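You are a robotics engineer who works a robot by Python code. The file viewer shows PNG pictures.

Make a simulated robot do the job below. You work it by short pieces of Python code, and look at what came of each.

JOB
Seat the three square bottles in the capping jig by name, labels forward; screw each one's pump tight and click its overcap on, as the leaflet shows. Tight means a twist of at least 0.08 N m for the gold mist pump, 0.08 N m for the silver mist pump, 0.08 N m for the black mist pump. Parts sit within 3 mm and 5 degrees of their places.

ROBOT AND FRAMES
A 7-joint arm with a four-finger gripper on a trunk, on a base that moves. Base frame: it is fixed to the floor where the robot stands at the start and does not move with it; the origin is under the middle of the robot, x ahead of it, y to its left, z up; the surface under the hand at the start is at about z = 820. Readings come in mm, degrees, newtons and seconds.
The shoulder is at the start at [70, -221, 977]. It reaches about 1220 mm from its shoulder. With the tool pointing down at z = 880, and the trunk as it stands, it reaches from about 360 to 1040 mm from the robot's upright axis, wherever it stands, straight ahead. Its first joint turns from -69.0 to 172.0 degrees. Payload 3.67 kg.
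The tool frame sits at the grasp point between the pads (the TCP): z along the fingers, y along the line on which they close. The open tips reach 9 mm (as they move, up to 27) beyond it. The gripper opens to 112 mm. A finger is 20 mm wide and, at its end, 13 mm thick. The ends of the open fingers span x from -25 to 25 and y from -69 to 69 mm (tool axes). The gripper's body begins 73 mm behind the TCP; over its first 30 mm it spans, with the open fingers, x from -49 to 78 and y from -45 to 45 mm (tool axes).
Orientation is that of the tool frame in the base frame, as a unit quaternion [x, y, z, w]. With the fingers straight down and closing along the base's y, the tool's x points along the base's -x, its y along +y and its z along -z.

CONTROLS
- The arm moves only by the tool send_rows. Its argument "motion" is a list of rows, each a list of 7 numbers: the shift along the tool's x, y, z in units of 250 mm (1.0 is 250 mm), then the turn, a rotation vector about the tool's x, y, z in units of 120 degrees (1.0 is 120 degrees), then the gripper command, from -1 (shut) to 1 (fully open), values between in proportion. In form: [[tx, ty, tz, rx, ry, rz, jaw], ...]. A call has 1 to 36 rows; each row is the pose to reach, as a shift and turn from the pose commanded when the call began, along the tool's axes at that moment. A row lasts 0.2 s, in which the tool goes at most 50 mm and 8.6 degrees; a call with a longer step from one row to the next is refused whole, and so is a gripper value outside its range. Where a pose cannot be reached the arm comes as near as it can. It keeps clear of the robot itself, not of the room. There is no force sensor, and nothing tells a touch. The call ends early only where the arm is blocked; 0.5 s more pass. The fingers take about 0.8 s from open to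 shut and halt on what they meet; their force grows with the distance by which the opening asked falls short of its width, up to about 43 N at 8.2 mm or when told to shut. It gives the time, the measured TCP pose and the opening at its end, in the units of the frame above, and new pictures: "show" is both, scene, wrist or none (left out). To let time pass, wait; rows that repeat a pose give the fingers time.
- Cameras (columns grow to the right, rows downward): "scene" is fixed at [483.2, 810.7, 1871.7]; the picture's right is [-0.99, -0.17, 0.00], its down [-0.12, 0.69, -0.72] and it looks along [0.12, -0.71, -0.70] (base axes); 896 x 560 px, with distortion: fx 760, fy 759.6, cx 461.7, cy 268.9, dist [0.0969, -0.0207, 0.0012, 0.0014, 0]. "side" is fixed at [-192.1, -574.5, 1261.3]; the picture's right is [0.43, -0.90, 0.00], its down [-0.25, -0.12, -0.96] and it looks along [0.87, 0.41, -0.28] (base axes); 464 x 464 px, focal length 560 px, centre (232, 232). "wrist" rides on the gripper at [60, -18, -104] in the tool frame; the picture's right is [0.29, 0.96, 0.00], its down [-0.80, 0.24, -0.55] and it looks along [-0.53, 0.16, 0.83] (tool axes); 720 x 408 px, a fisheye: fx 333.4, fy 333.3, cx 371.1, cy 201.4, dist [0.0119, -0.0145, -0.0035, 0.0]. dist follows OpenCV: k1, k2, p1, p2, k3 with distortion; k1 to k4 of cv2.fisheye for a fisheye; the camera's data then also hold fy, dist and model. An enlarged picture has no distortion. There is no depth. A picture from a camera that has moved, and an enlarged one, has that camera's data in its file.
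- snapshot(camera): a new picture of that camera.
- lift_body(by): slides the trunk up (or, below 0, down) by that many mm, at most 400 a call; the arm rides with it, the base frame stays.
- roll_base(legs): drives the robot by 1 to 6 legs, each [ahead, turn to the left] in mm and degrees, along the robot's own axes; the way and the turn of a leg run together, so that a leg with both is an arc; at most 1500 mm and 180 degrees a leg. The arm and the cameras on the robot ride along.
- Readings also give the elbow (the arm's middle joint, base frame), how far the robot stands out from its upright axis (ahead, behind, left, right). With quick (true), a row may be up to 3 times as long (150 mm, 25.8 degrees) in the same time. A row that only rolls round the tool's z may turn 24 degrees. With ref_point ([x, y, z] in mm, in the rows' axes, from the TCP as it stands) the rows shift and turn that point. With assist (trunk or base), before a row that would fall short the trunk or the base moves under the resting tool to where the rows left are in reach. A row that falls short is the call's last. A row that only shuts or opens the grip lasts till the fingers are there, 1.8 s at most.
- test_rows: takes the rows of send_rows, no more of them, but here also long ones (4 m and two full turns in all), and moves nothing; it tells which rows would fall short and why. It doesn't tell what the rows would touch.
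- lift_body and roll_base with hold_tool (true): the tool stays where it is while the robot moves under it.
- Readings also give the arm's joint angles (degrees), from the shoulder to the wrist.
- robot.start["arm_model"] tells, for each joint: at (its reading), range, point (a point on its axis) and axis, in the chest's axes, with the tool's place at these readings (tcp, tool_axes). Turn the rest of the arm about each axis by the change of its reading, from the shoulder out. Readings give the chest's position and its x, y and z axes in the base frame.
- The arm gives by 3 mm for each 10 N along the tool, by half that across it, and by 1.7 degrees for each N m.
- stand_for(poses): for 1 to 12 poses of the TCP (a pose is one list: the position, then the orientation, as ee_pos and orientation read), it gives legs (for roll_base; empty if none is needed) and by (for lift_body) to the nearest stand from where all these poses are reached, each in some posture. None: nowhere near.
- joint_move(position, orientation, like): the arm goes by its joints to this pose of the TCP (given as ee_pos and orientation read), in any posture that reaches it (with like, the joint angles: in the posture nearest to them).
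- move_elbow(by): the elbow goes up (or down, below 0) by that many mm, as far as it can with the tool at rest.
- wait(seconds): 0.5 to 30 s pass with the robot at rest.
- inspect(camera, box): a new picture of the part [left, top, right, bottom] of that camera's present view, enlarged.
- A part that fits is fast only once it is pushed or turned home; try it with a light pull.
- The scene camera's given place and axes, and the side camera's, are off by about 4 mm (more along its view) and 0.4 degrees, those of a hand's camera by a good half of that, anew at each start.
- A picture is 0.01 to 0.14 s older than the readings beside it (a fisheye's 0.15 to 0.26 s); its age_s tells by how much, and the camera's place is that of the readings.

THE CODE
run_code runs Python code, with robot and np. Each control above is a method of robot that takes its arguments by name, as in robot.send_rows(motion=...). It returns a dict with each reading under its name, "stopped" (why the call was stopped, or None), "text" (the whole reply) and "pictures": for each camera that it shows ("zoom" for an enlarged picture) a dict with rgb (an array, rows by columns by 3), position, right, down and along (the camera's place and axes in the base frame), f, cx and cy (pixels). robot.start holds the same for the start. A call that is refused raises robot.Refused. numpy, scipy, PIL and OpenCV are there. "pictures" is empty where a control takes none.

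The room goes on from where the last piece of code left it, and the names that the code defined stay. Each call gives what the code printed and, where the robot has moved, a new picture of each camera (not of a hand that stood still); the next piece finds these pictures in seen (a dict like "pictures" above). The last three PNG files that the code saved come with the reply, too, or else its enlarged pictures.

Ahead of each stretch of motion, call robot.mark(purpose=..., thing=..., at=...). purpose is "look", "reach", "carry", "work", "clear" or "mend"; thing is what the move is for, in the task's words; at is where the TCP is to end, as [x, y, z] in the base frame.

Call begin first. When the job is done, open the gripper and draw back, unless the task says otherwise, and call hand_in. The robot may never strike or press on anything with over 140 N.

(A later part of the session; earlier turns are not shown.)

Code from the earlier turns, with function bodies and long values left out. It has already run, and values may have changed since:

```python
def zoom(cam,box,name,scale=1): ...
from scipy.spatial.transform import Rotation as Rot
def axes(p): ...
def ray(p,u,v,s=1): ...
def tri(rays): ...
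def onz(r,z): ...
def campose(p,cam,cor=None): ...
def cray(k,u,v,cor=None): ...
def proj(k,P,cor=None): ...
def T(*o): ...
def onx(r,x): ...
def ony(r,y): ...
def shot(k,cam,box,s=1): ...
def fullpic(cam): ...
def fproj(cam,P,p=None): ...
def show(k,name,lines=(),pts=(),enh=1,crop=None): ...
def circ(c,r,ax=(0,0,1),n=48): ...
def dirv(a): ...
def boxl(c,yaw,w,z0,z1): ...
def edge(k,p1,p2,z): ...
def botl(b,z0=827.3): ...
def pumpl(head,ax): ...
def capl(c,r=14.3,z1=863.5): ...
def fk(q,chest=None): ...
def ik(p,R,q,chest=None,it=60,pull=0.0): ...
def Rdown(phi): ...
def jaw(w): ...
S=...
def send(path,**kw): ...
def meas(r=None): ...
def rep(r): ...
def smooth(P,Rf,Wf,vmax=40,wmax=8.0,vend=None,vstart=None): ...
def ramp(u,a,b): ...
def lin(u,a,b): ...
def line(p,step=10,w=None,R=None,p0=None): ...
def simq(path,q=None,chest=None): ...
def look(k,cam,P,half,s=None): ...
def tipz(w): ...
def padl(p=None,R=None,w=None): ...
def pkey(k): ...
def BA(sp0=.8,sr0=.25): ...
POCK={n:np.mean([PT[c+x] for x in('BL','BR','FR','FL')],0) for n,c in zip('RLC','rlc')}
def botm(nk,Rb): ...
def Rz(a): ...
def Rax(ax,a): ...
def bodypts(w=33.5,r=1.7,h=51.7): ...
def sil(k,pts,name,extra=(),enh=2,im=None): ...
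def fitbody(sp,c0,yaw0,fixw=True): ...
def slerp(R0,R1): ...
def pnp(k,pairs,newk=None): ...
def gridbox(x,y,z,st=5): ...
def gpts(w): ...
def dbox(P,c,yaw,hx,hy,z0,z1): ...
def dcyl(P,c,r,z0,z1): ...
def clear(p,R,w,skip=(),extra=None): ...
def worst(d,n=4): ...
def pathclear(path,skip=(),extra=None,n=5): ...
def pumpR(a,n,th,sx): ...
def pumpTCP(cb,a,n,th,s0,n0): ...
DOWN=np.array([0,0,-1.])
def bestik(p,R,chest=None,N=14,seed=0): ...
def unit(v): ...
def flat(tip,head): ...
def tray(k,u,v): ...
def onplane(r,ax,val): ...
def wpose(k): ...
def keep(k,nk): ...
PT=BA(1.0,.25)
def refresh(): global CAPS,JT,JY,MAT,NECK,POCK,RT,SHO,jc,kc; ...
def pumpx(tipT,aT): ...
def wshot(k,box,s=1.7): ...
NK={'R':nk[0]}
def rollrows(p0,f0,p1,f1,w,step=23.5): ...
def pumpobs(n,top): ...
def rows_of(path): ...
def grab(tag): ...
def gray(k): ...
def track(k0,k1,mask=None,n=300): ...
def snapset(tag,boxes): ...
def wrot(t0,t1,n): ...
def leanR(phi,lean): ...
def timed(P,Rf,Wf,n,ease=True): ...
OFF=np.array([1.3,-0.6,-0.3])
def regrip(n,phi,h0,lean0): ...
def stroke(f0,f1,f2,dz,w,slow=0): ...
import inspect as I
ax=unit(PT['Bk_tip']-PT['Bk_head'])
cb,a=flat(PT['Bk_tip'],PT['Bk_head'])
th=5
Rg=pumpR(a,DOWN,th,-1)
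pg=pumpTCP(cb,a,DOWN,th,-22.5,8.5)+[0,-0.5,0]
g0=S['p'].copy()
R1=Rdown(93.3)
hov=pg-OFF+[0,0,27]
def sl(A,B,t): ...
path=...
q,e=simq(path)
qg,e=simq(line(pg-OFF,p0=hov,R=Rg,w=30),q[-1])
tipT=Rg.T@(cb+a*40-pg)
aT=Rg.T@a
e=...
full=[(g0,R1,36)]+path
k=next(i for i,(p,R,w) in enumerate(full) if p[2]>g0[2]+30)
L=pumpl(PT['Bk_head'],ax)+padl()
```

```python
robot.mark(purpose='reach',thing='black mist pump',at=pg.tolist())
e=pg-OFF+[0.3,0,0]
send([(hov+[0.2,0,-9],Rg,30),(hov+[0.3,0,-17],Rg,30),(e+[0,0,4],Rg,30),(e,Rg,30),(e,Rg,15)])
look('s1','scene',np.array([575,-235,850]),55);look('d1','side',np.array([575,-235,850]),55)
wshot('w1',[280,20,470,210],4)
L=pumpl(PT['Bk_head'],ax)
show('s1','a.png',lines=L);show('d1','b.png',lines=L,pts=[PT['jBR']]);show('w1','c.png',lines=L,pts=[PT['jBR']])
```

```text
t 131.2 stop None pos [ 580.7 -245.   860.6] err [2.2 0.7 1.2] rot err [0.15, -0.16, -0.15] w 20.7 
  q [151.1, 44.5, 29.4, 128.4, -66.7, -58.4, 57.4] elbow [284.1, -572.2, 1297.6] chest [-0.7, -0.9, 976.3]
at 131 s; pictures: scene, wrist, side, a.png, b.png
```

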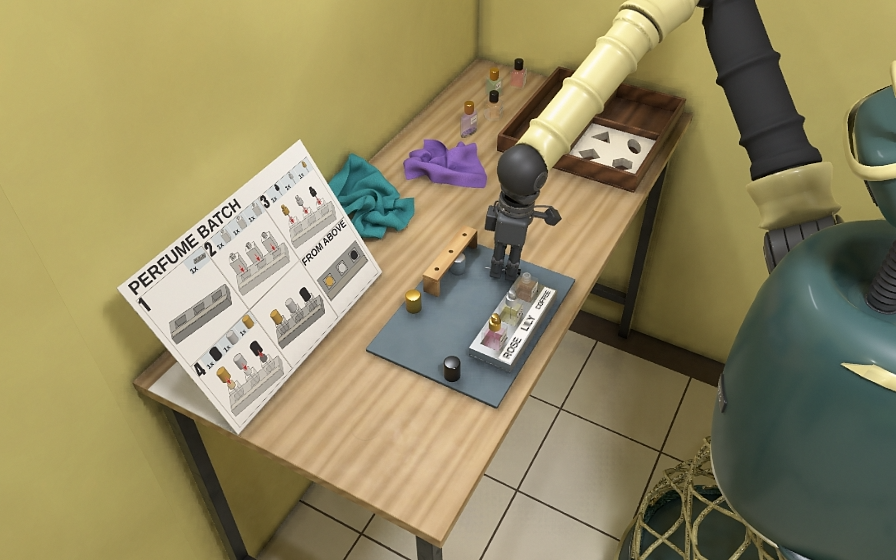

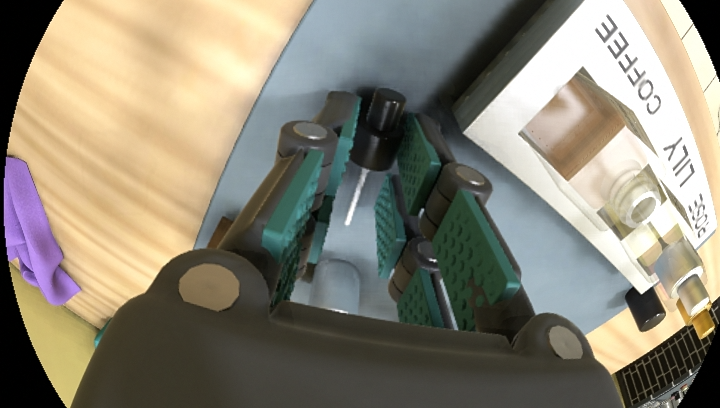

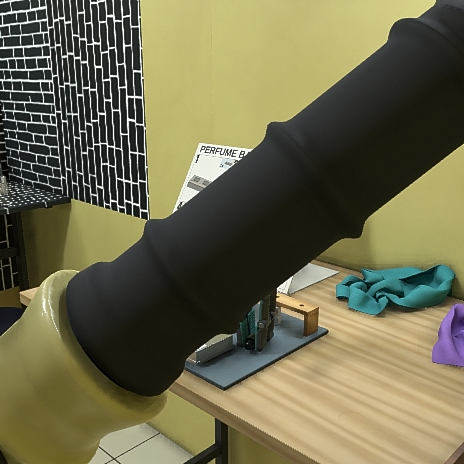

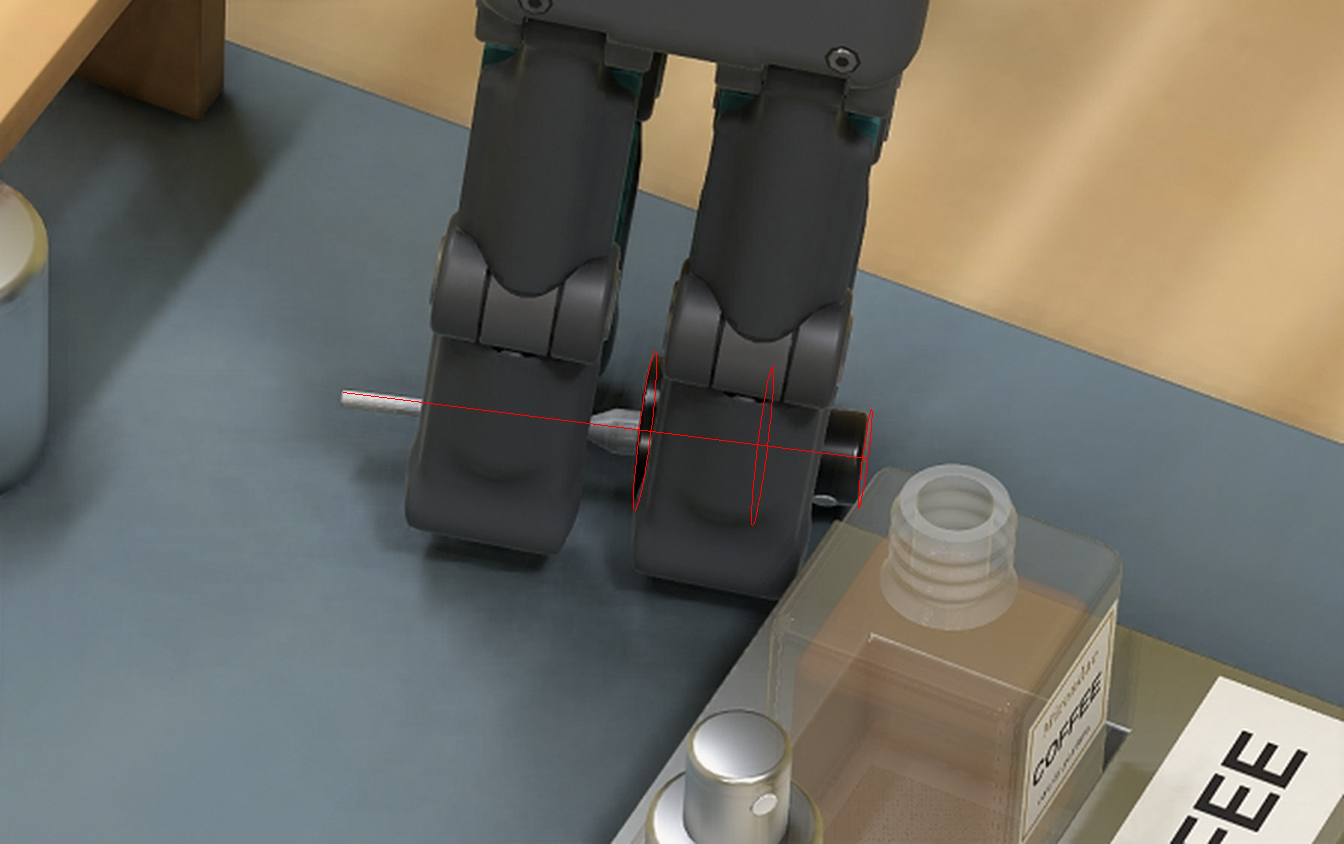

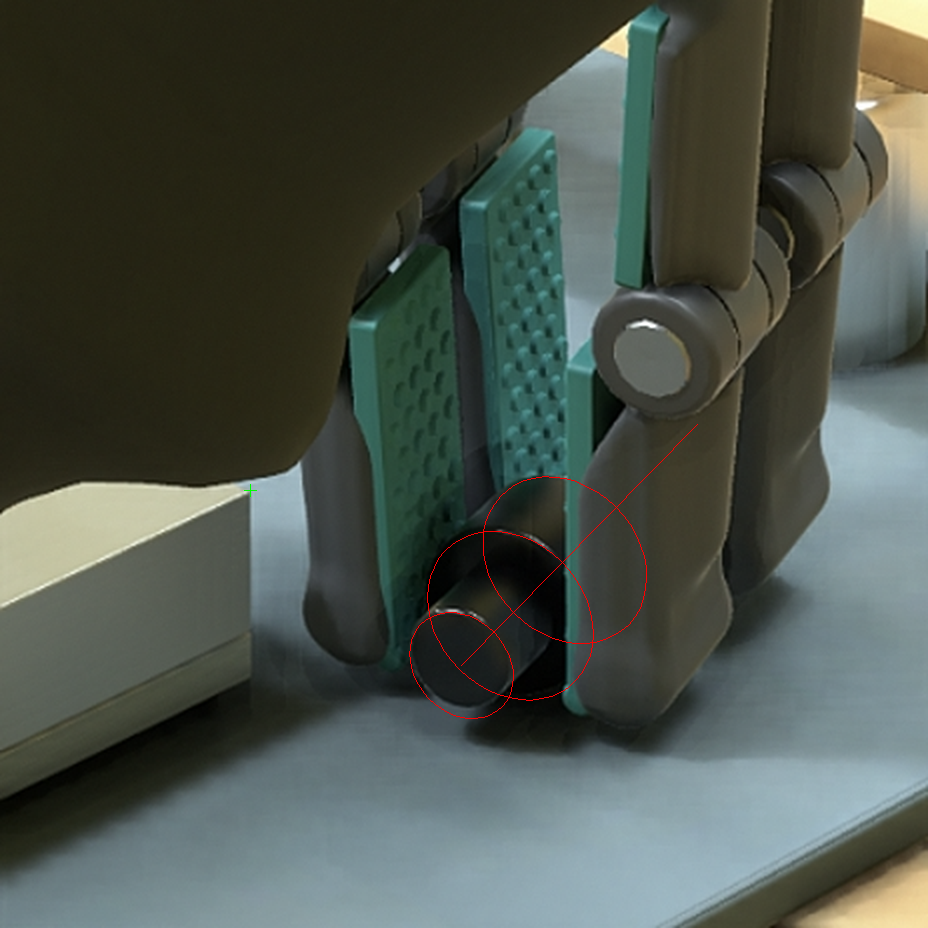

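```python
pgt=S['p']+OFF
tipT=Rg.T@(PT['Bk_tip']+[0.2,0.3,0.2]-pgt);tipT[1]=0;aT=Rg.T@a;print(tipT,aT)
h=118;Ri=leanR(h,90-th);pi_=NK['C']+[0,0,6]-Ri@tipT-OFF
p0=S['p'].copy()
pth=smooth([p0,p0+[0,-1,45],p0*.5+pi_*.5+[5,-8,52],pi_+[2,-4,12],pi_],lambda u:sl(Rg,Ri,lin(u,.15,.85)),lambda u:15,vend=5,wmax=8.3)
print(len(pth),pathclear([(p+OFF,R,21) for p,R,w in pth],extra=pumpx(tipT,aT)),simq(pth)[1])
print([np.round(p+R@tipT).tolist() for p,R,w in pth])
t=robot.test_rows(motion=rows_of(pth))['text'];print(t[:200])
if 'every row' in t:
    robot.mark(purpose='carry',thing='black mist pump to COFFEE',at=(pi_+OFF).tolist())
    send(pth)
    look('s1','scene',NK['C']+[0,0,10],50);look('d1','side',NK['C']+[0,0,10],50)
    wshot('w1',[200,30,560,390],1.3)
    pt=S['p']+OFF;L=pumpl(pt+Ri@(tipT-69*aT),Ri@aT)+[circ(NK['C'],6.8),circ(NK['C'],4.8)]
    show('s1','a.png',lines=L);show('d1','b.png',lines=L);show('w1','c.png',lines=L)
```

```text
[-37.9   0.   24.1] [-1.  -0.   0.1]
16 [('neckC', (4.3, 15)), ('jig', (6.3, 0)), ('mat', (15.5, 0)), ('botC', (18.5, 15)), ('table', (22.5, 0))] 4.140847681626387e-05
[[618.0, -247.0, 854.0], [617.0, -248.0, 868.0], [614.0, -249.0, 874.0], [611.0, -248.0, 881.0], [605.0, -245.0, 891.0], [598.0, -240.0, 902.0], [590.0, -233.0, 910.0], [582.0, -226.0, 914.0], [573.0, -218.0, 914.0], [563.0, -208.0, 914.0], [554.0, -197.0, 915.0], [545.0, -188.0, 915.0], [540.0, -183.0, 916.0], [536.0, -178.0, 917.0], [533.0, -175.0, 913.0], [533.0, -174.0, 907.0]]
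every row is in reach
t 134.7 stop None pos [ 544.5 -192.8  949.3] err [ 1.9 -0.1  2.2] rot err [0.16, -0.02, -0.2] w 20.7 
  q [133.5, 59.5, 33.9, 114.8, 13.8, -74.9, 67.2] elbow [293.2, -656.5, 1149.4] chest [-0.7, -0.6, 976.7]
at 135 s; pictures: scene, wrist, side, a.png, b.png, c.png
```

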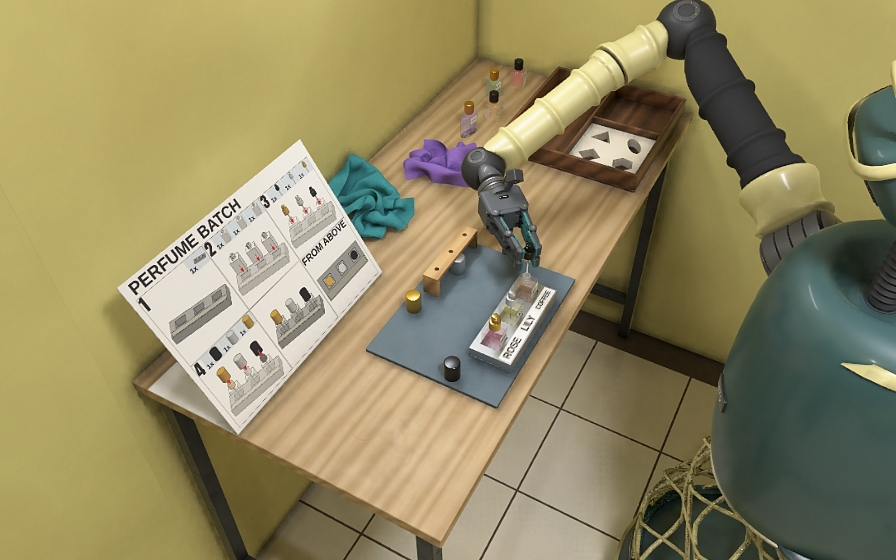

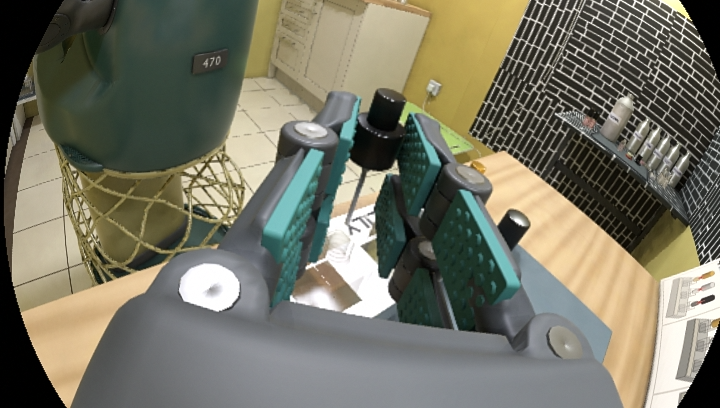

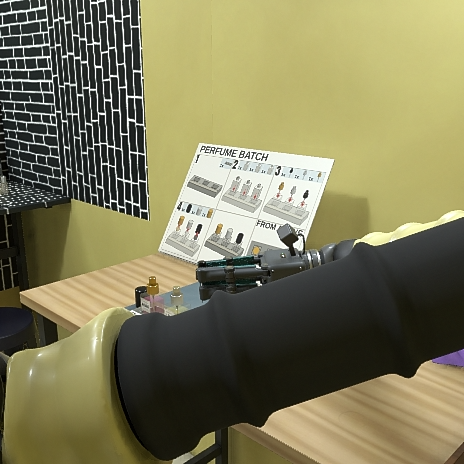

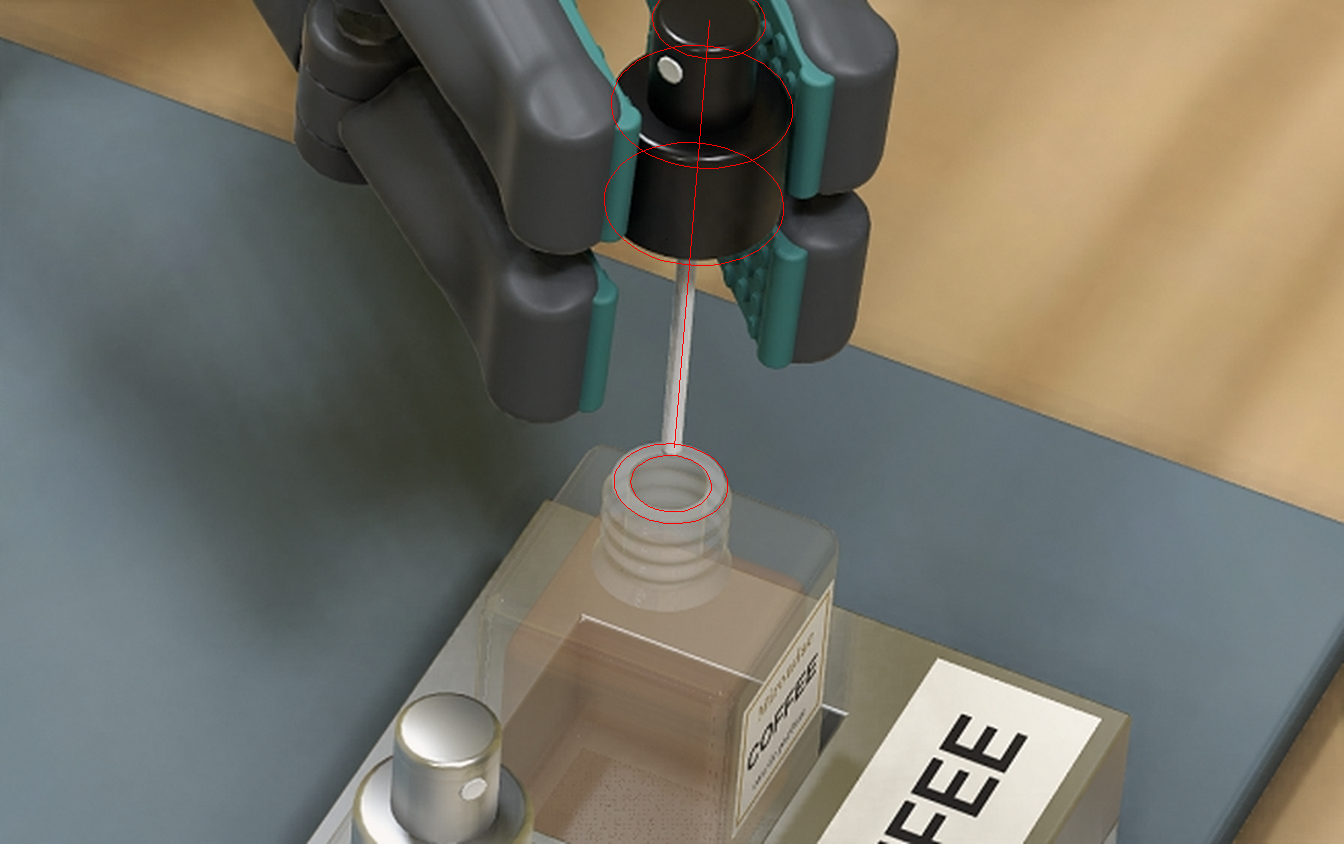

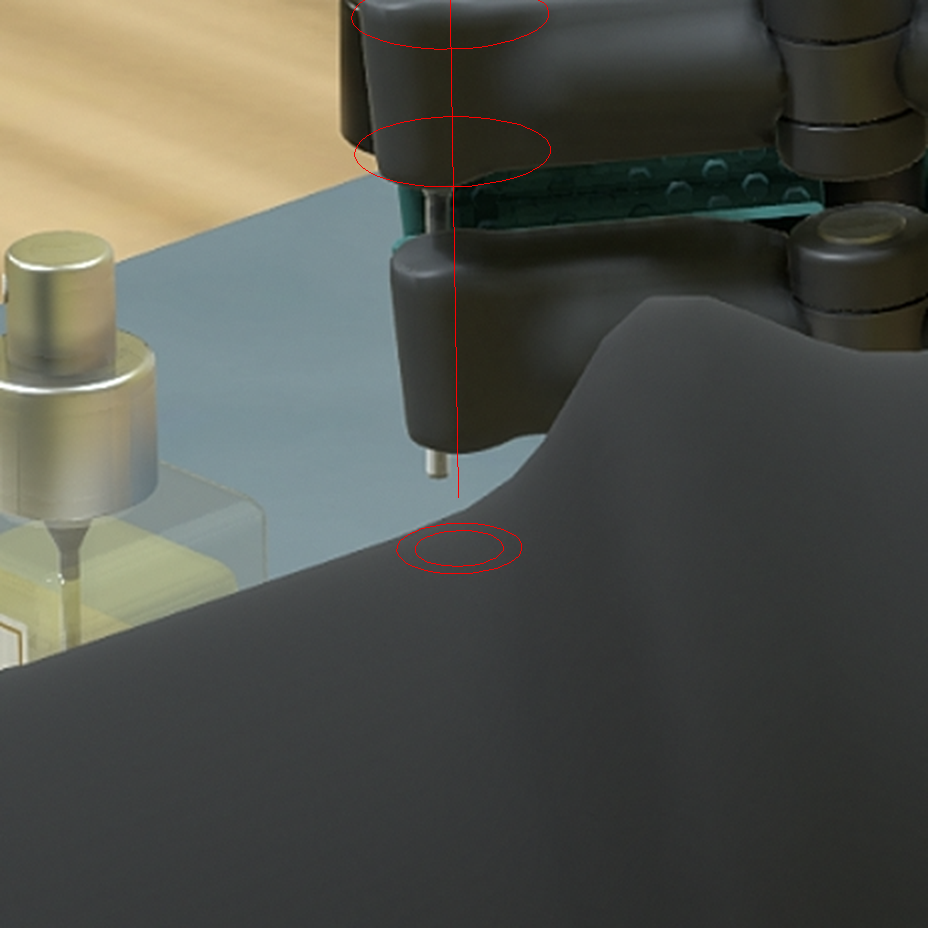

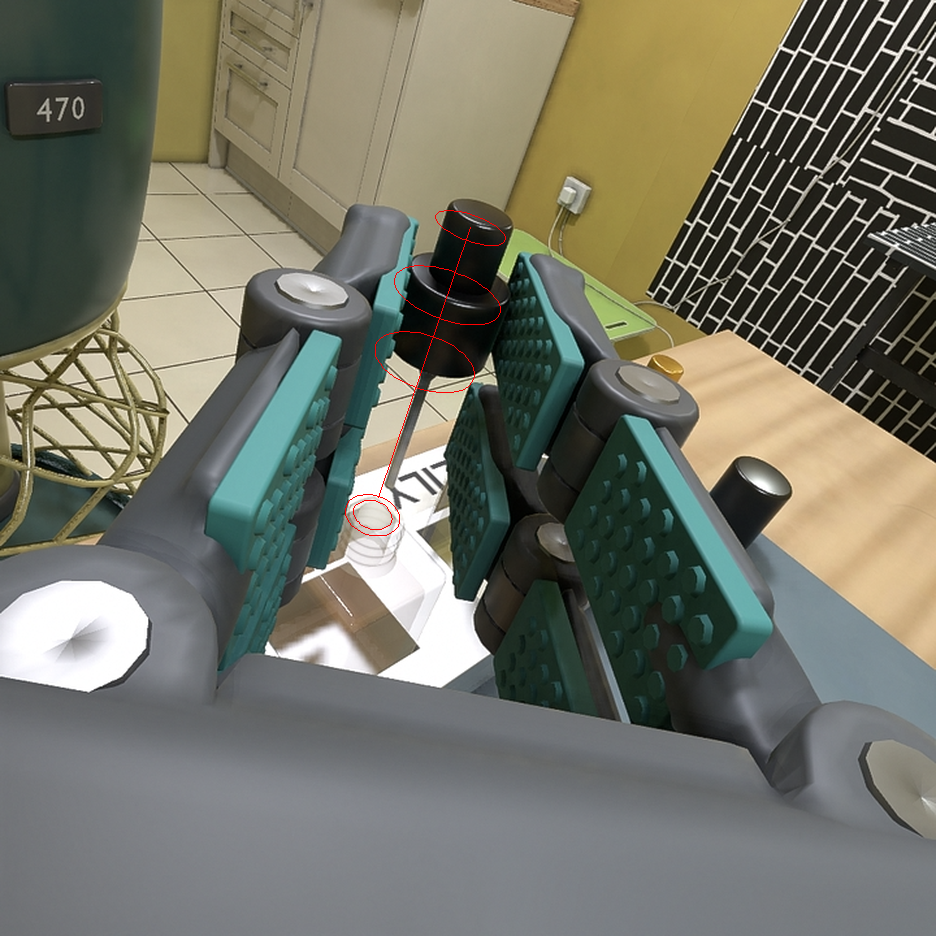

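```python
tip=T(('s1',673,448),('d1',437,476));print(tip)
tip=tip[0] if isinstance(tip,tuple) else tip
print('neck scene',onz(cray('s1',670,483),901),'NK',NK['C'])
print('nozzle',T(('s1',670,69),('d1',400,-50)) if False else '')
# head top & collar
print(onz(cray('s1',706,16),tip[2]+69))
print(proj('w1',tip),proj('w1',NK['C']))
p,R=meas();print('tool-frame tip',R.T@(tip-p),R.T@(tip-S['p']-OFF))
```

```text
(array([ 534.2, -172.5,  909.2]), [0.2, 0.2])
neck scene [ 534.4 -175.2  901. ] NK [ 534.2 -175.   901. ]
nozzle 
[ 534.6 -173.3  978.2]
[386.8 486.2] [373.4 515.1]
tool-frame tip [-38.    0.2  26. ] [-35.5   1.   26. ]
at 135 s; pictures: none, as the robot has not moved
```

```python
p0=S['p'].copy();d=np.array([0,-2.3,0])
robot.mark(purpose='carry',thing='black mist pump into COFFEE',at=(p0+d+[0,0,-31.5]+OFF).tolist())
send([(p0+d+[0,0,-2],Ri,15),(p0+d+[0,0,-6],Ri,15),(p0+d+[0,0,-12],Ri,15),(p0+d+[0,0,-20],Ri,15),(p0+d+[0,0,-27],Ri,15),(p0+d+[0,0,-31.5],Ri,15)])
look('s1','scene',NK['C']+[0,0,10],50);look('d1','side',NK['C']+[0,0,10],50)
wshot('w1',[200,30,560,390],1.3)
L=pumpl(np.r_[NK['C'][:2],909.2+69-31.5],DOWN)+[circ(NK['C'],6.8)]
show('s1','a.png',lines=L);show('d1','b.png',lines=L);show('w1','c.png',lines=L)
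```

```text
t 136.3 stop None pos [ 544.1 -195.7  915.8] err [ 1.5 -0.7  0.2] rot err [0.12, -0.08, -0.02] w 20.7 
  q [130.6, 59.7, 33.6, 114.6, 12.4, -74.5, 64.8] elbow [304.0, -658.5, 1136.2] chest [-0.5, -0.8, 976.2]
at 136 s; pictures: scene, wrist, side, a.png, b.png, c.png
```

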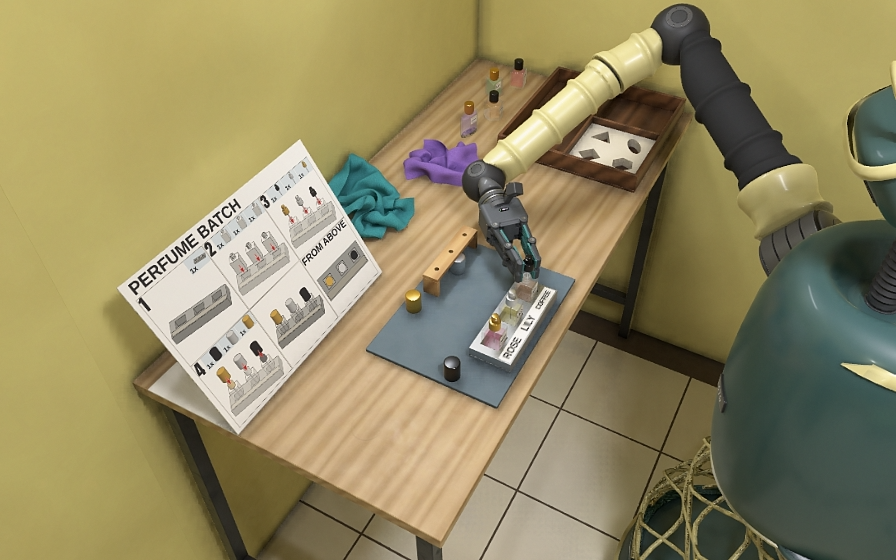

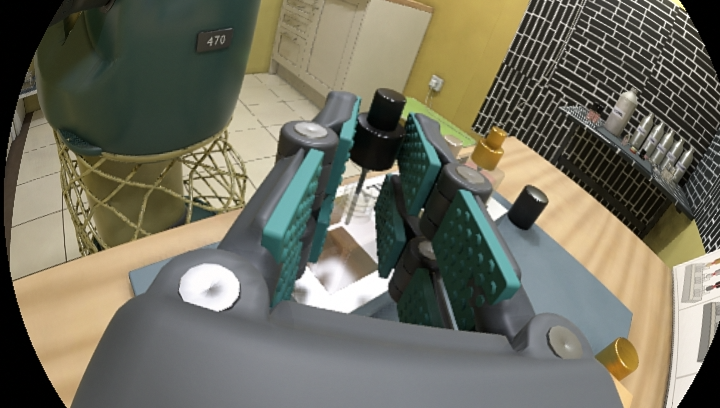

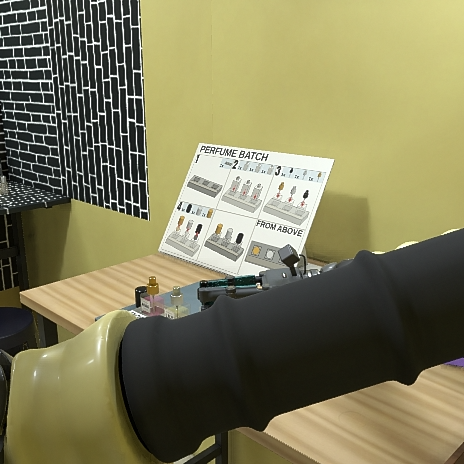

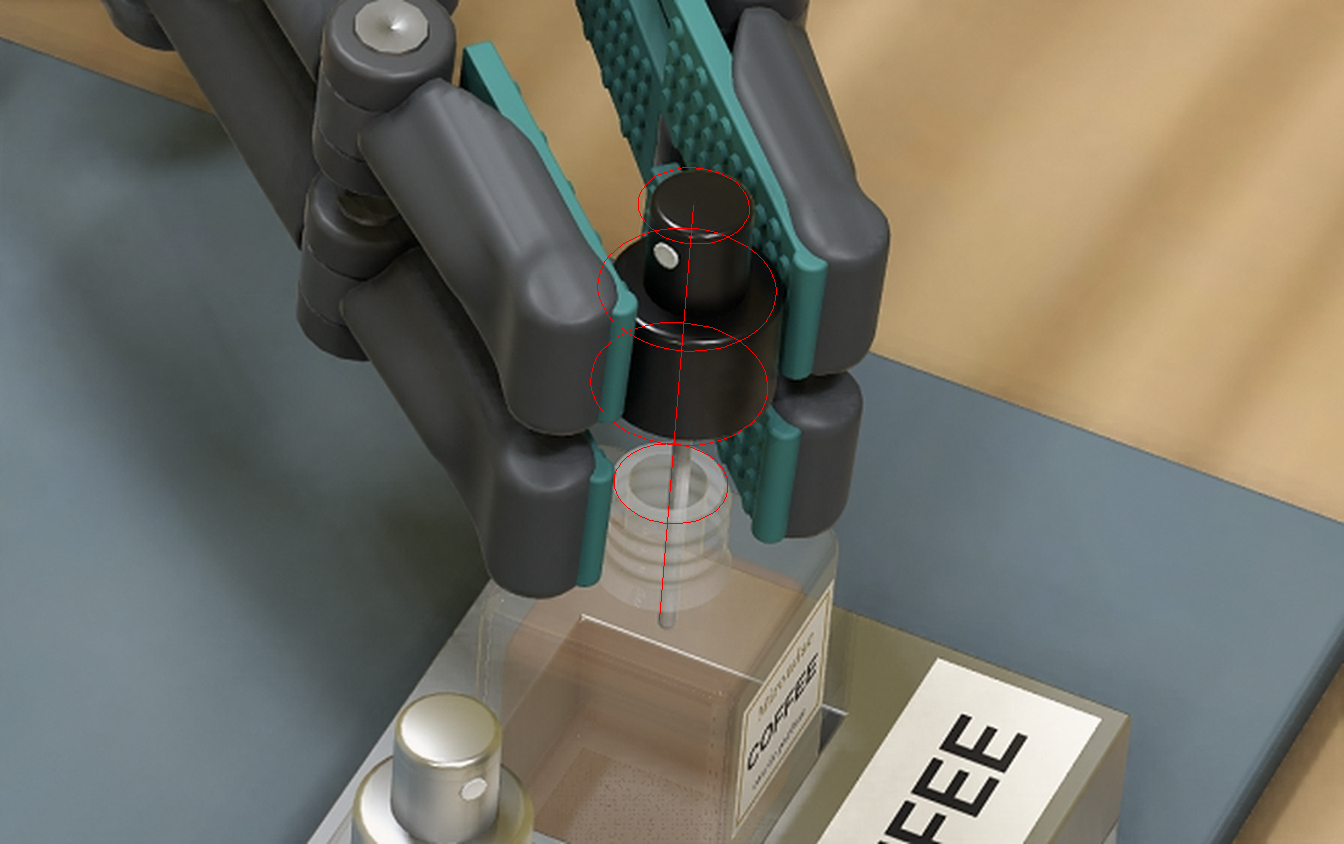

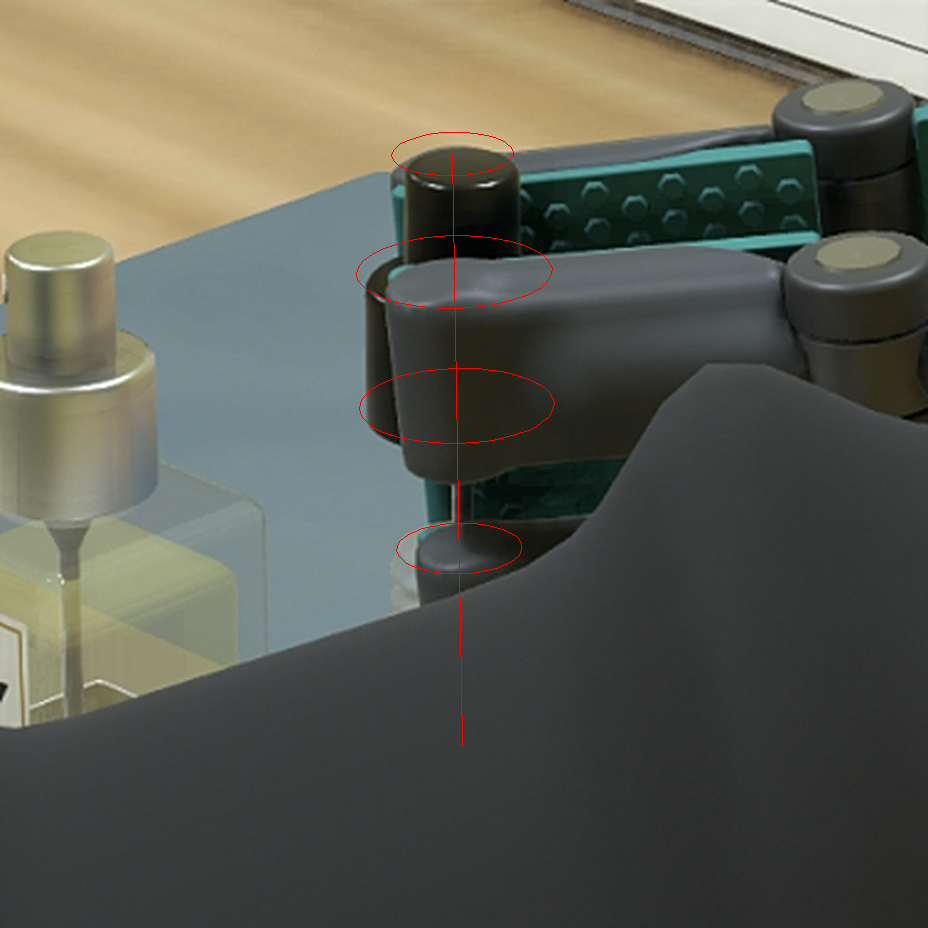

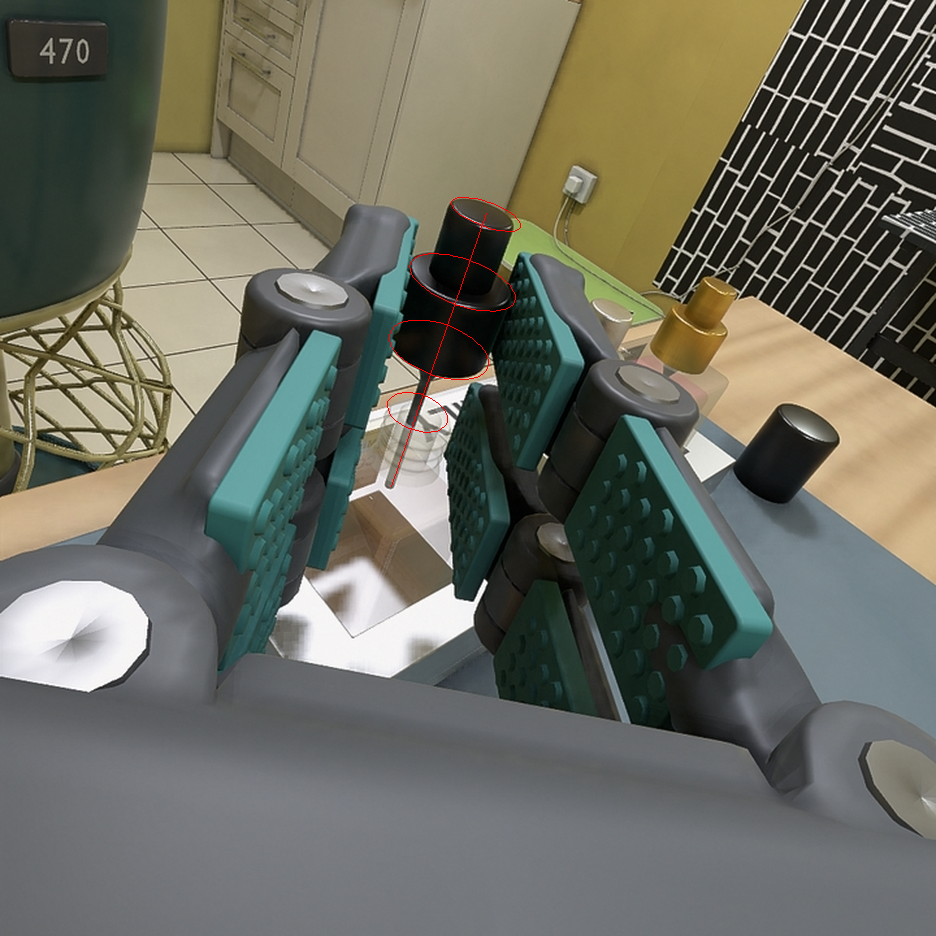

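```python
p1=S['p']+[0.9,0.2,0]
robot.mark(purpose='carry',thing='black mist pump onto COFFEE',at=(p1+OFF).tolist())
send([(p1,Ri,15),(p1,Ri,32)])
look('s1','scene',NK['C']+[0,0,10],50);look('d1','side',NK['C']+[0,0,10],50)
wshot('w1',[200,30,560,390],1.3)
L=pumpl(NK['C']+[0,0,22.5],DOWN)
show('s1','a.png',lines=L);show('d1','b.png',lines=L);show('w1','c.png',lines=L)
```

```text
t 136.9 stop None pos [ 545.5 -195.1  915.2] err [ 2.  -0.3 -0.4] rot err [0.04, -0.22, -0.02] w 32.0 
  q [130.5, 59.5, 33.7, 114.5, 12.5, -74.4, 64.6] elbow [300.8, -656.3, 1133.9] chest [-0.6, -0.7, 976.2]
at 137 s; pictures: scene, wrist, side, a.png, b.png, c.png
```

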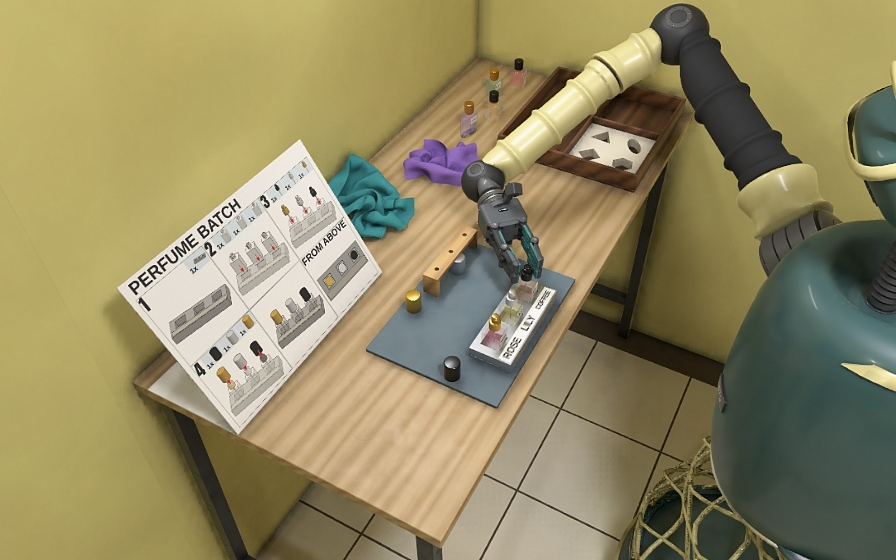

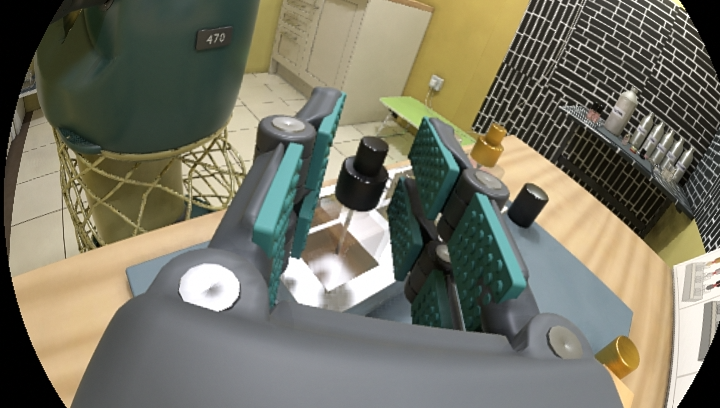

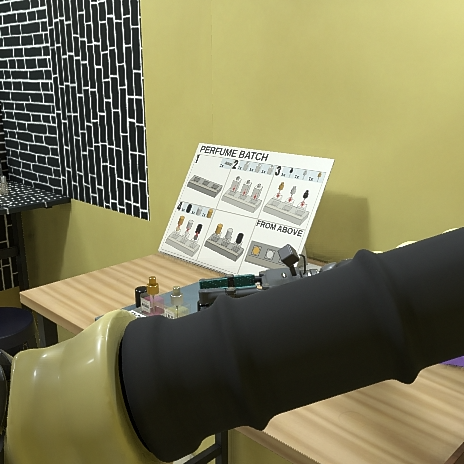

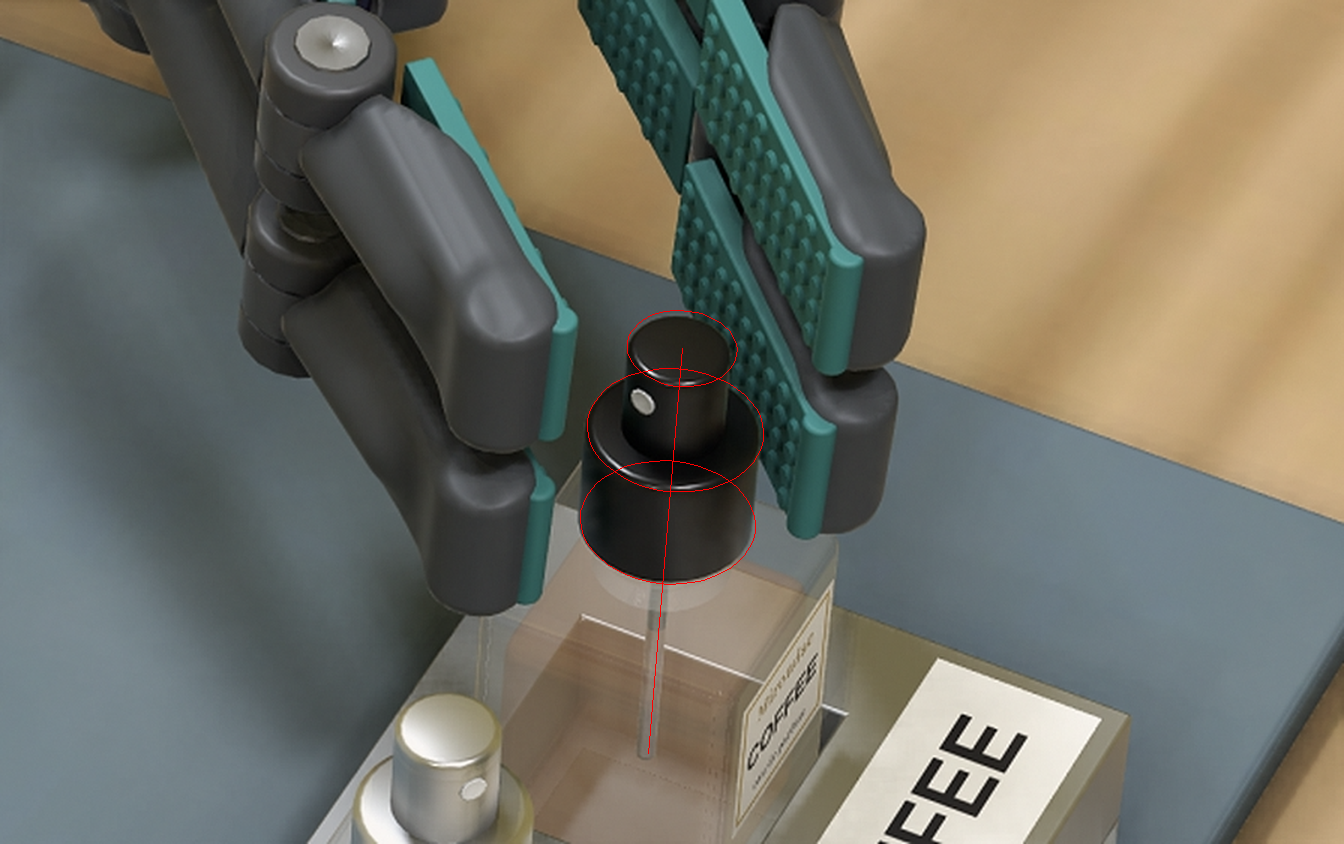

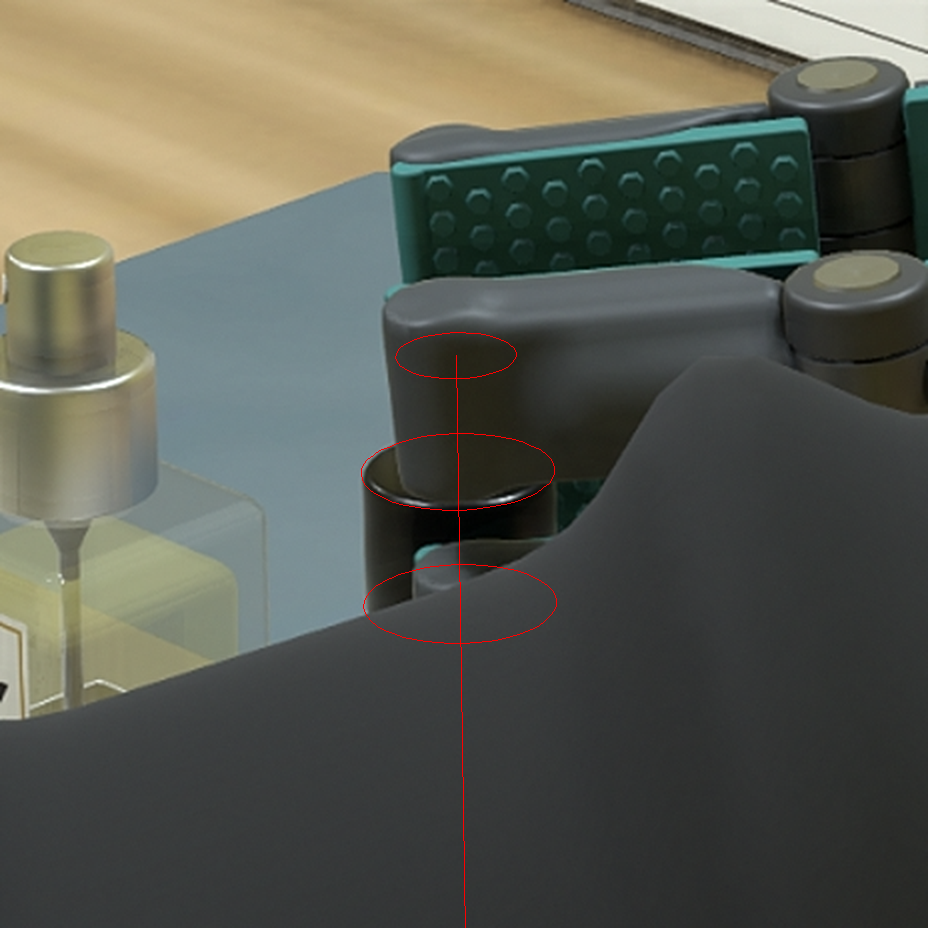

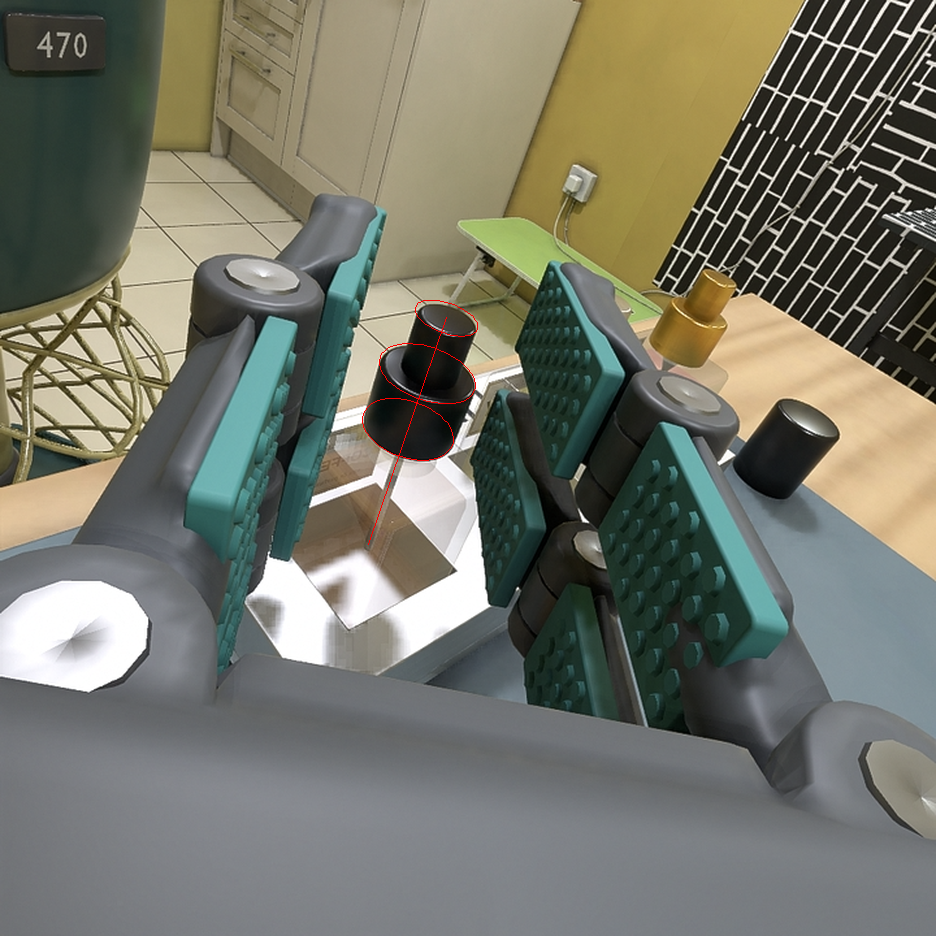

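```python
def noz(k,u,v,c,r=6.6):
    o,d=cray(k,u,v);q=o[:2]-c[:2];A=d[:2]@d[:2];B=2*q@d[:2];C=q@q-r*r;t=(-B-np.sqrt(max(B*B-4*A*C,0)))/2/A;X=o+t*d
    return round(float(np.degrees(np.arctan2(X[1]-c[1],X[0]-c[0]))),1),round(float(X[2]),1)
NK['C']=np.array([534.4,-175.1,901.]);print('nozzle',noz('s1',643,401,NK['C']))
pumpobs('C',923.5)
path,g=regrip('C',230,h,90-th)
print(len(path),pathclear([(p+OFF,R,w) for p,R,w in path]));q,e=simq(path);print(e,np.round(q[-1]))
t=robot.test_rows(motion=rows_of(path))['text'];print(t[:200])
```

```text
nozzle (55.8, 919.4)
20 [('pumpC', (5.3, 6)), ('botC', (5.9, 0)), ('neckC', (8.1, 19)), ('botL', (17.1, 19)), ('pumpL', (17.5, 13))]
1.743938826683639e-05 [146.  46.  48. 129. -59. -72.  14.]
every row is in reach
at 137 s; pictures: scene, wrist, side
```

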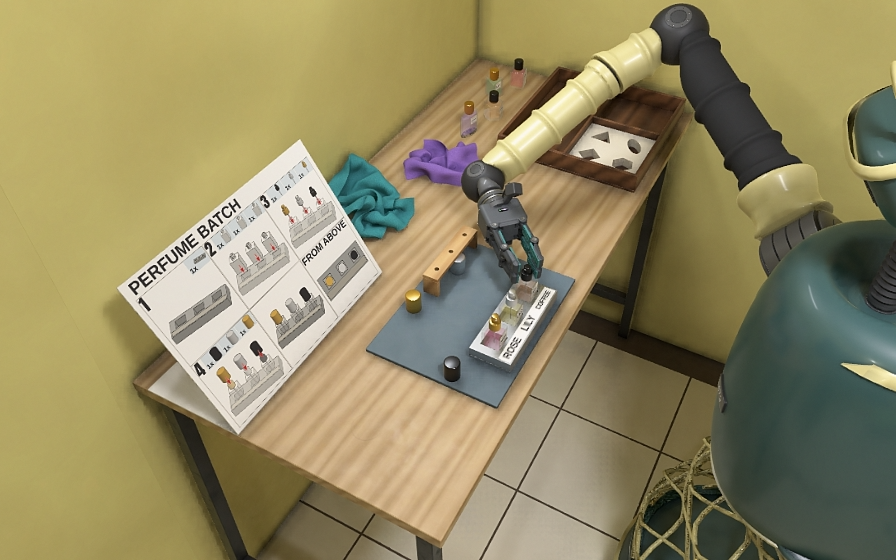

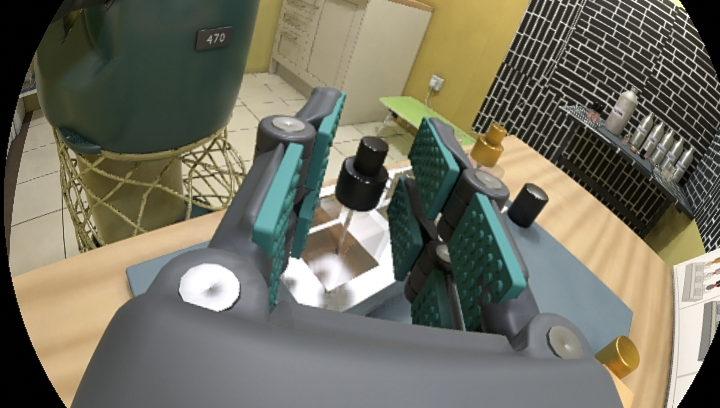

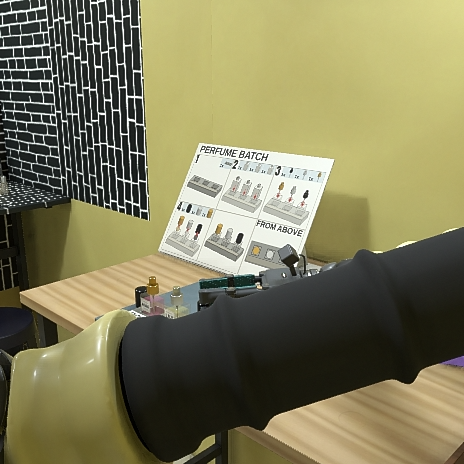

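```python
robot.mark(purpose='reach',thing='black mist pump on COFFEE',at=(g+OFF).tolist())
send(path)
look('s1','scene',NK['C']+[0,0,10],50);look('d1','side',NK['C']+[0,0,10],50)
wshot('w1',[200,10,560,370],1.3)
L=pumpl(NK['C']+[0,0,22.5],DOWN)+padl(S['p']+OFF,S['R'],S['last']['grip_width'])
show('s1','a.png',lines=L);show('w1','c.png',lines=L)
```

```text
t 141.3 stop None pos [ 533.6 -175.   925.3] err [ 0.5 -0.5  0.5] rot err [-0.1, -0.05, -0.1] w 30.4 
  q [145.9, 46.0, 48.0, 129.2, -59.1, -72.0, 14.2] elbow [304.0, -578.7, 1277.4] chest [-0.7, -0.6, 978.6]
at 141 s; pictures: scene, wrist, side, a.png, c.png
```

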